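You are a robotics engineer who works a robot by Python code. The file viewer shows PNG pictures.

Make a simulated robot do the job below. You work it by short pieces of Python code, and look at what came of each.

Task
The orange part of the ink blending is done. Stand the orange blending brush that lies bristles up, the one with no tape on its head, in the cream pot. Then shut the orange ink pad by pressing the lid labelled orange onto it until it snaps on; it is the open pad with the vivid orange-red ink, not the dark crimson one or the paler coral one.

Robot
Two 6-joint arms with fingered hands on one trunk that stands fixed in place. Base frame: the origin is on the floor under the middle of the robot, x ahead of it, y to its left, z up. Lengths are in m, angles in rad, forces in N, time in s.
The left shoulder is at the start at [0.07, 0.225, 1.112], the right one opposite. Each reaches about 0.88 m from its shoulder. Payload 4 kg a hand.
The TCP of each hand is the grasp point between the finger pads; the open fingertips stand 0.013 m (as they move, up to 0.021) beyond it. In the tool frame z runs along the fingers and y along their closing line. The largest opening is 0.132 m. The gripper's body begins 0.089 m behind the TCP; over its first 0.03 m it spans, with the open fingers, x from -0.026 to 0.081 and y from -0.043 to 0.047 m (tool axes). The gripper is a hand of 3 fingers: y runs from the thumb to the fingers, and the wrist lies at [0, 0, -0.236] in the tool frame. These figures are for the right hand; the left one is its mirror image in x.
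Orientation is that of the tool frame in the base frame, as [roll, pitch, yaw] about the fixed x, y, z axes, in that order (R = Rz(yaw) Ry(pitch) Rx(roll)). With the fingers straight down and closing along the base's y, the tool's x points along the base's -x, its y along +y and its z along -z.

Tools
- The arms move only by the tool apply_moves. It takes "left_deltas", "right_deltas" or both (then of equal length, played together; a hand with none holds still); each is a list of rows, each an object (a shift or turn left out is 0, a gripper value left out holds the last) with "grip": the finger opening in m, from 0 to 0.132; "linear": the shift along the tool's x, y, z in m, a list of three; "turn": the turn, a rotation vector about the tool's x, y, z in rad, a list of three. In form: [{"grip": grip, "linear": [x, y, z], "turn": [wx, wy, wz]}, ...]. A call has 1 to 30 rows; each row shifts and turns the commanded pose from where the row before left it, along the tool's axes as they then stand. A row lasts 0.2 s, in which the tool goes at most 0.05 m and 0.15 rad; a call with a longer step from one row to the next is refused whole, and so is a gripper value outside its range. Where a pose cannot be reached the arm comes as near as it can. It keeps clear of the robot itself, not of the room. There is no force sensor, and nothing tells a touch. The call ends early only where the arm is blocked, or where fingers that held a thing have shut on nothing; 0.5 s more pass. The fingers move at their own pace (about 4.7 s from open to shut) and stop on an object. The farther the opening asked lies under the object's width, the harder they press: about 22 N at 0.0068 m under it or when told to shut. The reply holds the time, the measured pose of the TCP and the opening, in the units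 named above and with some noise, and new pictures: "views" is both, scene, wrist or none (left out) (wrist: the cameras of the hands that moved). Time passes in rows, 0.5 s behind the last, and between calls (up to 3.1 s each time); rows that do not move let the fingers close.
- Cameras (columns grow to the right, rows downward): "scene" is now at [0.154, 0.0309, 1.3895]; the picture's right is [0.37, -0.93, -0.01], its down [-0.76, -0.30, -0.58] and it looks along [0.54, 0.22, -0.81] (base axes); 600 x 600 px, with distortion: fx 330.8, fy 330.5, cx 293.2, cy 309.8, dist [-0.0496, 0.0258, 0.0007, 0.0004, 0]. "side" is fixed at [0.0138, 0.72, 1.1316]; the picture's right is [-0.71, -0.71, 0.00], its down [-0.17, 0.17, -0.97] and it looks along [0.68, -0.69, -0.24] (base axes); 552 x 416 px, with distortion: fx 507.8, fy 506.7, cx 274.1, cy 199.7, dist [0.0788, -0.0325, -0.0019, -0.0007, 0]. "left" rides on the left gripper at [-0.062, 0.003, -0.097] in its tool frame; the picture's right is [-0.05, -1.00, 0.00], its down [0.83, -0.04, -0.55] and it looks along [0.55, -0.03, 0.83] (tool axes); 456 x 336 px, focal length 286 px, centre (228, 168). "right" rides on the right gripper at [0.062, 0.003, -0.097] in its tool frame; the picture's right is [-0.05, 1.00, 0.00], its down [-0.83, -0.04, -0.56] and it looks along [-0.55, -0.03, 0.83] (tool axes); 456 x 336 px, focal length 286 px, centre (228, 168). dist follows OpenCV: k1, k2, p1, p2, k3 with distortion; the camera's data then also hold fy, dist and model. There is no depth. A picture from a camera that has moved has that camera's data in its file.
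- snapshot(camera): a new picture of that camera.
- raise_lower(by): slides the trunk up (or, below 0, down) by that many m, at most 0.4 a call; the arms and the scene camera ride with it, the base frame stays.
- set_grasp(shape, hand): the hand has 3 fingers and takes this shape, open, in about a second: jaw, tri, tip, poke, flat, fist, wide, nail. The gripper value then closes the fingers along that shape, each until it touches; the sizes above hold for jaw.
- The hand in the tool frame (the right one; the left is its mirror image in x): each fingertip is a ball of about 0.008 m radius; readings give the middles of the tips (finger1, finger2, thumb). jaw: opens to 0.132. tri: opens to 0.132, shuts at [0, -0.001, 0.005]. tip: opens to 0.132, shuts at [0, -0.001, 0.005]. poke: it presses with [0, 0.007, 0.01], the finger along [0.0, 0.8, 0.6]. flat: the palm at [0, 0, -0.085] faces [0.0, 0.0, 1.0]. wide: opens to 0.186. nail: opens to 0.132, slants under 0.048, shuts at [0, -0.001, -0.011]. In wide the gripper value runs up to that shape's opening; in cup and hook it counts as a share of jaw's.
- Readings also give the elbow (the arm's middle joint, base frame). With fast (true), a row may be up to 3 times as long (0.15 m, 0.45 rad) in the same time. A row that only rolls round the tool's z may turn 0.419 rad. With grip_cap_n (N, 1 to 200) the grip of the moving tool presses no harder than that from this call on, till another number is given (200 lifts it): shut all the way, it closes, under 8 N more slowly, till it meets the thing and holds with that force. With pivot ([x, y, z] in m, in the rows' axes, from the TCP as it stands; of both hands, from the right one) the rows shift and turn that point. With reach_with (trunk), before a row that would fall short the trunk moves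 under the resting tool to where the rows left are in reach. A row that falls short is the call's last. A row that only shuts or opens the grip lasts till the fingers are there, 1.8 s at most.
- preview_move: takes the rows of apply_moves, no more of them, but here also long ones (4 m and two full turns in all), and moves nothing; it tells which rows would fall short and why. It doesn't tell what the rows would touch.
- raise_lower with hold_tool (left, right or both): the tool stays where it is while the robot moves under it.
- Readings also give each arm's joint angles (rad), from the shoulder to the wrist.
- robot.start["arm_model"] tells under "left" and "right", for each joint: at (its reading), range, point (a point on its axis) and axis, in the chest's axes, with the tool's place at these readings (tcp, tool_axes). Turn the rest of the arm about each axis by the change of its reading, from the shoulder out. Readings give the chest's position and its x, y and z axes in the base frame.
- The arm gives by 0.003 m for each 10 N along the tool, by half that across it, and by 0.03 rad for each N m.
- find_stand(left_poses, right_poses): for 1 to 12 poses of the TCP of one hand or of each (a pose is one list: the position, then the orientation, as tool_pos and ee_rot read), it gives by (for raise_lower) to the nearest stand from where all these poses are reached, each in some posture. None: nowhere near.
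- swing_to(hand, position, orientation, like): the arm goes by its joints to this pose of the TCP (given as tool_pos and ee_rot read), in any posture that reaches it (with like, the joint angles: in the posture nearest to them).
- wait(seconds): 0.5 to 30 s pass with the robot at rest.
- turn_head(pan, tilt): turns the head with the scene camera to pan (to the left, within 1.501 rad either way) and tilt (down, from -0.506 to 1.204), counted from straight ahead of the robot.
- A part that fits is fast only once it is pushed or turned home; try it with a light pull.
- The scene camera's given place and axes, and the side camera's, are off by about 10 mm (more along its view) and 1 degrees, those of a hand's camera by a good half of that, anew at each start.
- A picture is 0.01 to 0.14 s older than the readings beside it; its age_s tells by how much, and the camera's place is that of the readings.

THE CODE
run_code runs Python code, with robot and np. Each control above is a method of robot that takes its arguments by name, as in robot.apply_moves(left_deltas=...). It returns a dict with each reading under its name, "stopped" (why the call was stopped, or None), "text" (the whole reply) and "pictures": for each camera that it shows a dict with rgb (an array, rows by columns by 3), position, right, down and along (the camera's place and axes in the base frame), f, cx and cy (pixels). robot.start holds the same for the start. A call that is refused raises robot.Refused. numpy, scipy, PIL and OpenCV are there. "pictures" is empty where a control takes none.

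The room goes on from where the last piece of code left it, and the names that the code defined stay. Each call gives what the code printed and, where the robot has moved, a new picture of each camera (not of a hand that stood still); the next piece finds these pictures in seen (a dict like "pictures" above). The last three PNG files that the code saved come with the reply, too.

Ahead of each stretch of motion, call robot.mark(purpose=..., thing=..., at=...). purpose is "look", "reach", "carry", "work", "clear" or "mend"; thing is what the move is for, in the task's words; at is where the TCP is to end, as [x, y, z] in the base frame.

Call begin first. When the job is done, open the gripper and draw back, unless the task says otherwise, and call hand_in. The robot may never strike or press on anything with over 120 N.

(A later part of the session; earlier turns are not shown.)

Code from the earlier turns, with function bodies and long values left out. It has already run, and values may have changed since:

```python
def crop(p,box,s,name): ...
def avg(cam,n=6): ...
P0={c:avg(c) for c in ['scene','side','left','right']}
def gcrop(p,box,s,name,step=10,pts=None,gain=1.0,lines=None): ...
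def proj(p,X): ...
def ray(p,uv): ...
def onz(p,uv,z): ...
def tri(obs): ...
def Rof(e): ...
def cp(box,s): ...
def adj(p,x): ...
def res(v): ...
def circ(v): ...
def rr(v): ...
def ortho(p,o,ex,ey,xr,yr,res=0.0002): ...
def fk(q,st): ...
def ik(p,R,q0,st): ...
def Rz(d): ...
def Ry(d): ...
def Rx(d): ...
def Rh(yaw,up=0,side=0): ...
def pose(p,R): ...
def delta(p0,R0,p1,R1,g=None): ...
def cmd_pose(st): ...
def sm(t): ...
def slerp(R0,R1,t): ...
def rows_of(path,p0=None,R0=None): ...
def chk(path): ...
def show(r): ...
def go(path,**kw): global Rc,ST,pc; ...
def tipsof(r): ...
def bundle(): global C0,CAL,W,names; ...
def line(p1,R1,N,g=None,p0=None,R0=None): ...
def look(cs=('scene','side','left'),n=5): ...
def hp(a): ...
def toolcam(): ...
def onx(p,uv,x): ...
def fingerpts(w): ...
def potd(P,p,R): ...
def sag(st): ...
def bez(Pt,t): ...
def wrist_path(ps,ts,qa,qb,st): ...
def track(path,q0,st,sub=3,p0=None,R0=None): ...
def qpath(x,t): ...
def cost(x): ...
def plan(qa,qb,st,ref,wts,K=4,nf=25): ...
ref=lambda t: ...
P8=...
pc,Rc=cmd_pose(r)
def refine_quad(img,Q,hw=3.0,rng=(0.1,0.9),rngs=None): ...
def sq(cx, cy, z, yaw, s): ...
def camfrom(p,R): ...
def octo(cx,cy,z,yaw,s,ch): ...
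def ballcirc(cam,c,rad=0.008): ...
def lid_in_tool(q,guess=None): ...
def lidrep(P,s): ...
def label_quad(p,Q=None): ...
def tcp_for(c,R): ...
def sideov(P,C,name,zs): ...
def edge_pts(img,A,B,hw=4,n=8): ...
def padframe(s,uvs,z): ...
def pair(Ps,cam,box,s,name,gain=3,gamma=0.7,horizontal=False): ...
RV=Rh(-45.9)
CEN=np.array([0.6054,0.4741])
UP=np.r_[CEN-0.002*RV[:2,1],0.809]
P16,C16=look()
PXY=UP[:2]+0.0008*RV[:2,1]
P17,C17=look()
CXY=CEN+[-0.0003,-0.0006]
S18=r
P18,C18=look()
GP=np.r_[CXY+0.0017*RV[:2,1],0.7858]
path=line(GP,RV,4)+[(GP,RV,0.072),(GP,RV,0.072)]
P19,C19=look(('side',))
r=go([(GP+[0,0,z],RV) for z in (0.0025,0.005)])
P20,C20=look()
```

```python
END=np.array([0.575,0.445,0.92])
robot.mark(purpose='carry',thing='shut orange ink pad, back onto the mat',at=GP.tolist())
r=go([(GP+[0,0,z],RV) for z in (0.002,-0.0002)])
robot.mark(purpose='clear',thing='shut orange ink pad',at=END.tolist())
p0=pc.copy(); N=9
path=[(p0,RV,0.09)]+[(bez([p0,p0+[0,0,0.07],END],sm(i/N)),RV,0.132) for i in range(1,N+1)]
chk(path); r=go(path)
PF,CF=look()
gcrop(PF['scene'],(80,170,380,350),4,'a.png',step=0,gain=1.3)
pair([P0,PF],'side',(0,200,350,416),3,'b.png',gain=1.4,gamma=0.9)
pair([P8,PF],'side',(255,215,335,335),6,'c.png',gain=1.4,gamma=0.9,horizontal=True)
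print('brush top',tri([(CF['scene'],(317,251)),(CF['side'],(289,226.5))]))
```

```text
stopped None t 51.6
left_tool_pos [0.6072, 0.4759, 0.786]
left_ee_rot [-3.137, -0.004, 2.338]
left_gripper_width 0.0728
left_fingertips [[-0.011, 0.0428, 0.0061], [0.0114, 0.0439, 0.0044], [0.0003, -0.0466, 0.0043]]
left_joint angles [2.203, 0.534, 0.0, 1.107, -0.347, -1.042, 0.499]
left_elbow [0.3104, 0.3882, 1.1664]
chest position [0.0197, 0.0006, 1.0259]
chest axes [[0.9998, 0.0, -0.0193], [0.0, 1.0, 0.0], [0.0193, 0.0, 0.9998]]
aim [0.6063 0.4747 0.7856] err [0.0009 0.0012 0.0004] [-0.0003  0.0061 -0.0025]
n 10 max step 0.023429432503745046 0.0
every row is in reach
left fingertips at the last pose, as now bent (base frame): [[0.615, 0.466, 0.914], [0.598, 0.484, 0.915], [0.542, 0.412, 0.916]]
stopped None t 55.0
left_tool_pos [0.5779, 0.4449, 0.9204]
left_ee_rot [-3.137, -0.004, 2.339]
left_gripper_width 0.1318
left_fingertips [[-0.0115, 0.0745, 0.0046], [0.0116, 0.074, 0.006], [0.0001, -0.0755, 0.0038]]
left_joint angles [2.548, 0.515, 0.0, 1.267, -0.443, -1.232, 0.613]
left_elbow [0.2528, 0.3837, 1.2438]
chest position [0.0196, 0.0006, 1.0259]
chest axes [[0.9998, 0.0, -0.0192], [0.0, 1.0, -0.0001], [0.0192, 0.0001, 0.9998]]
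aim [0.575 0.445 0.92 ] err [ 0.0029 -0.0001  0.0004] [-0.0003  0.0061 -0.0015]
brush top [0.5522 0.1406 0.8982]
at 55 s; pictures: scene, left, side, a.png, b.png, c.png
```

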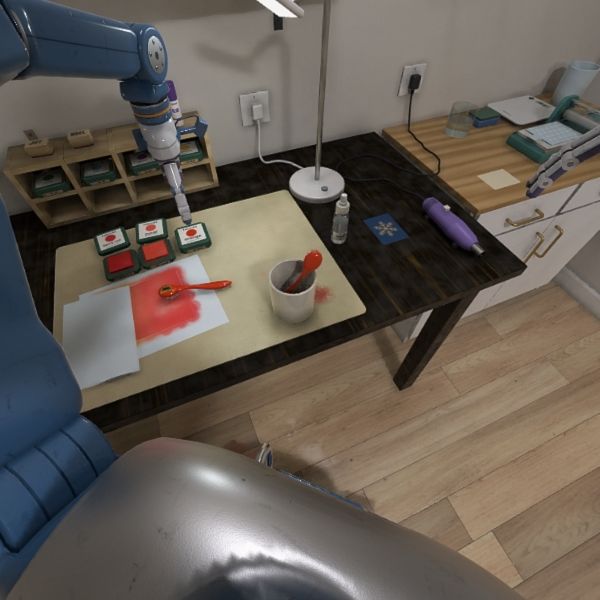

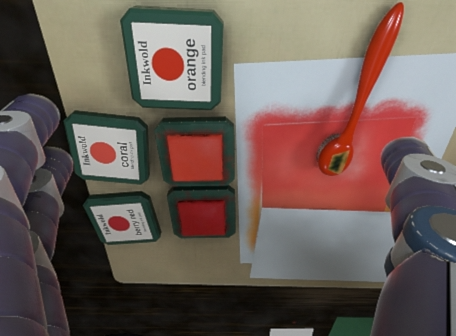

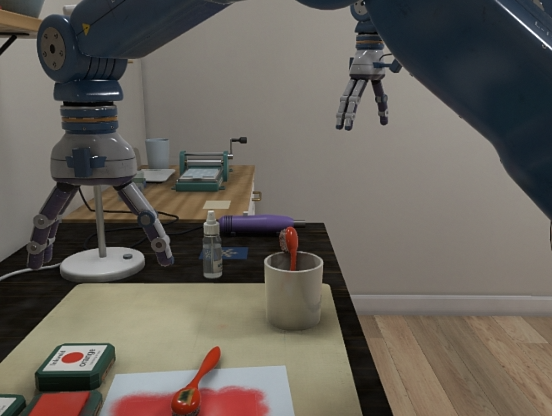

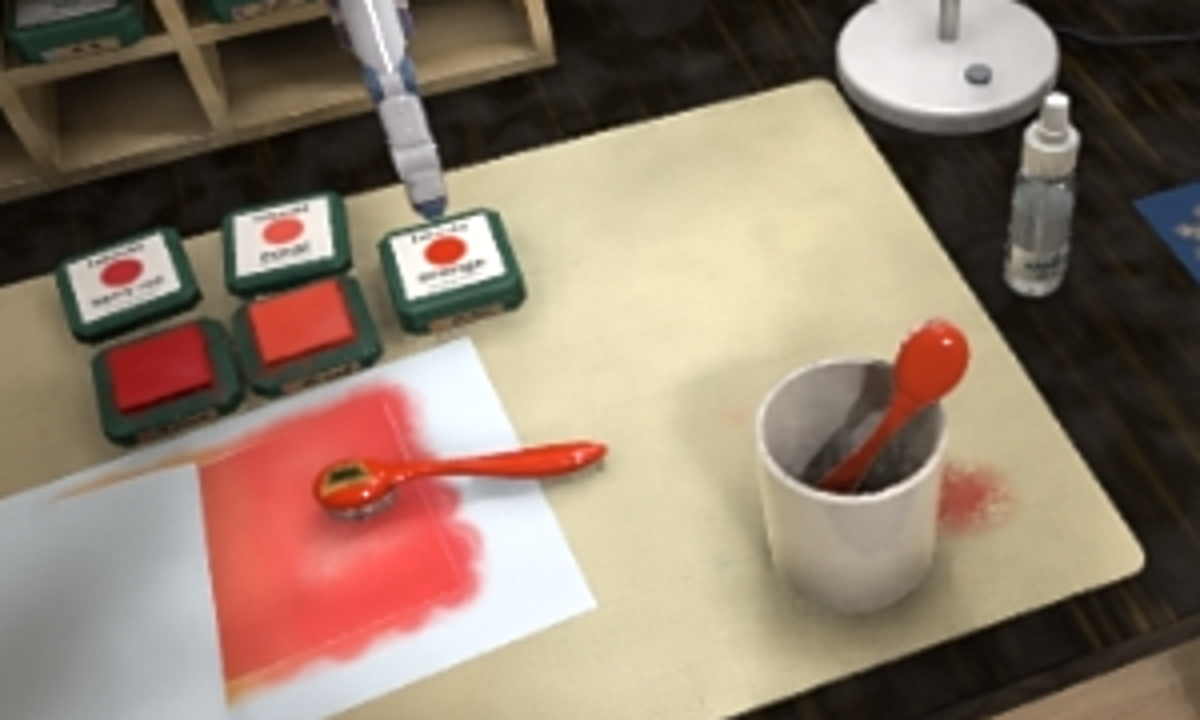

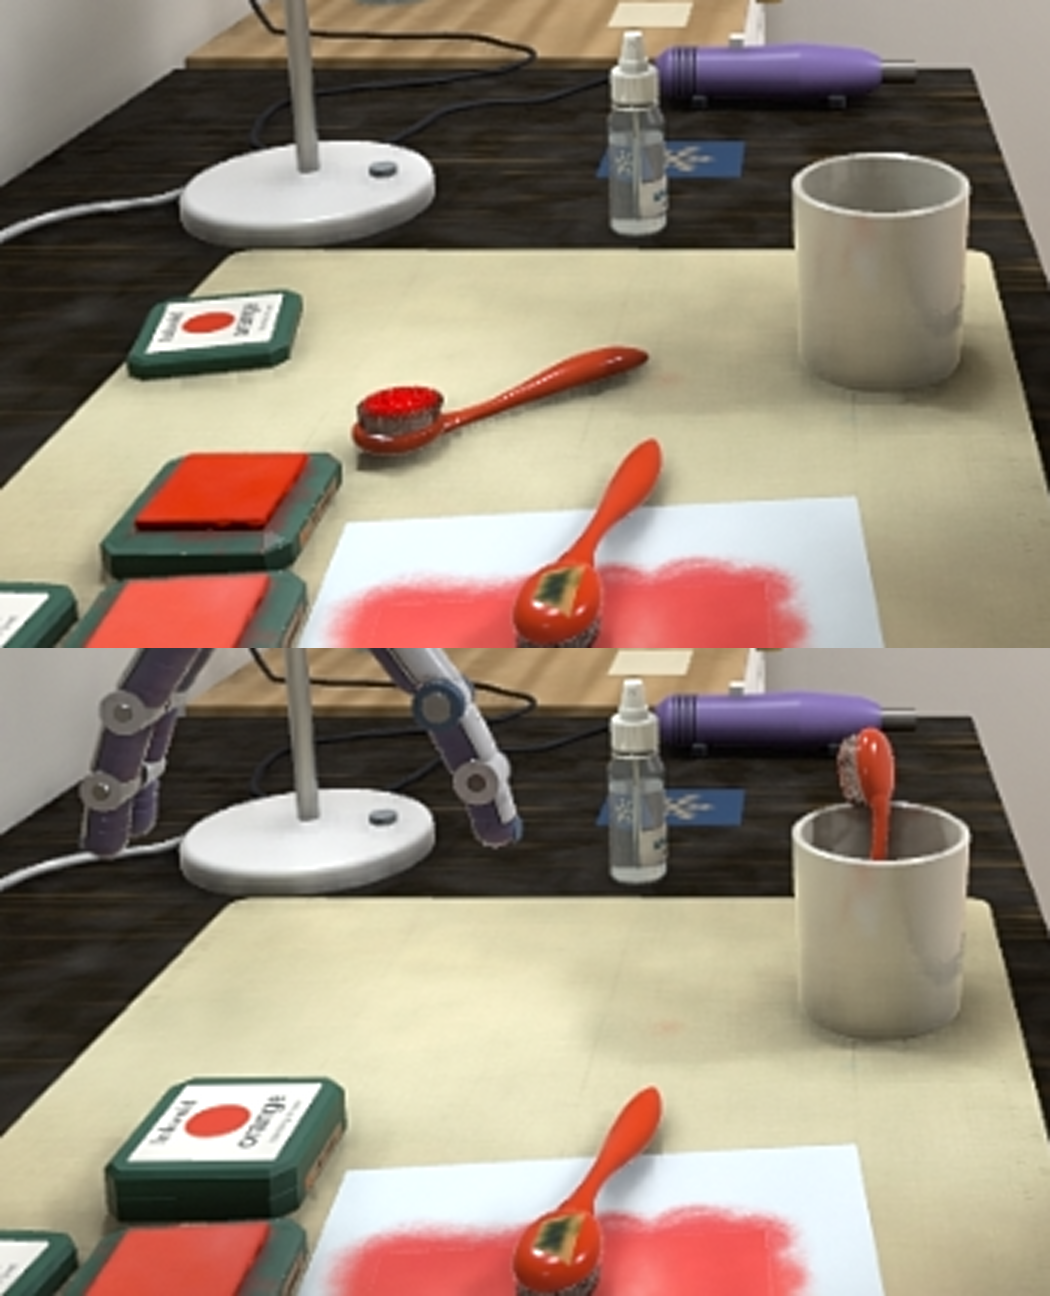

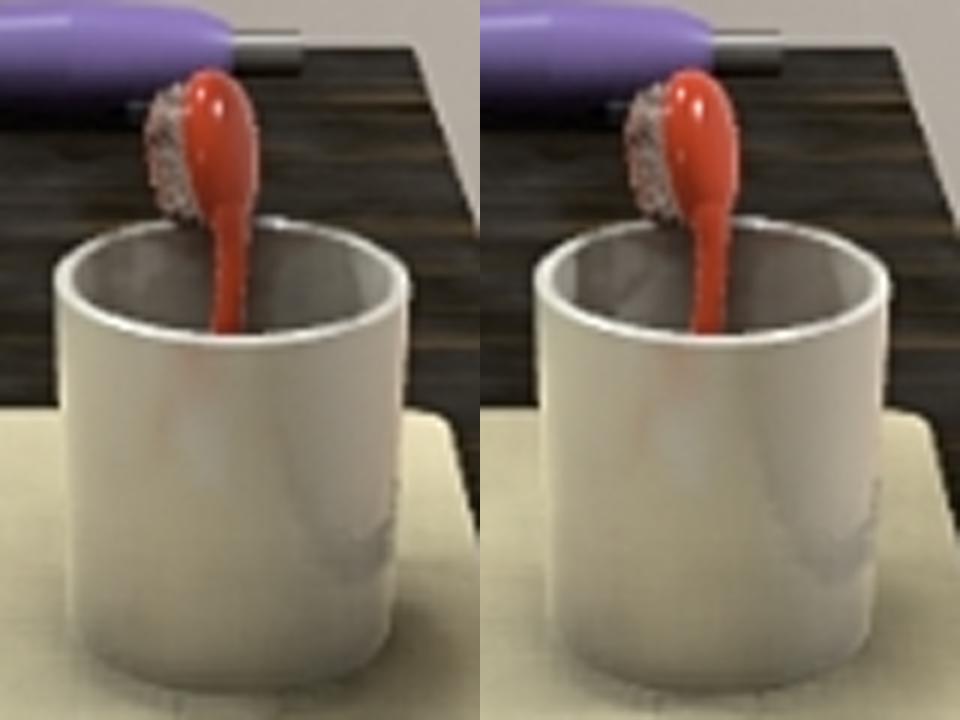

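Request:
hand_in()

```text
Handed in.
```

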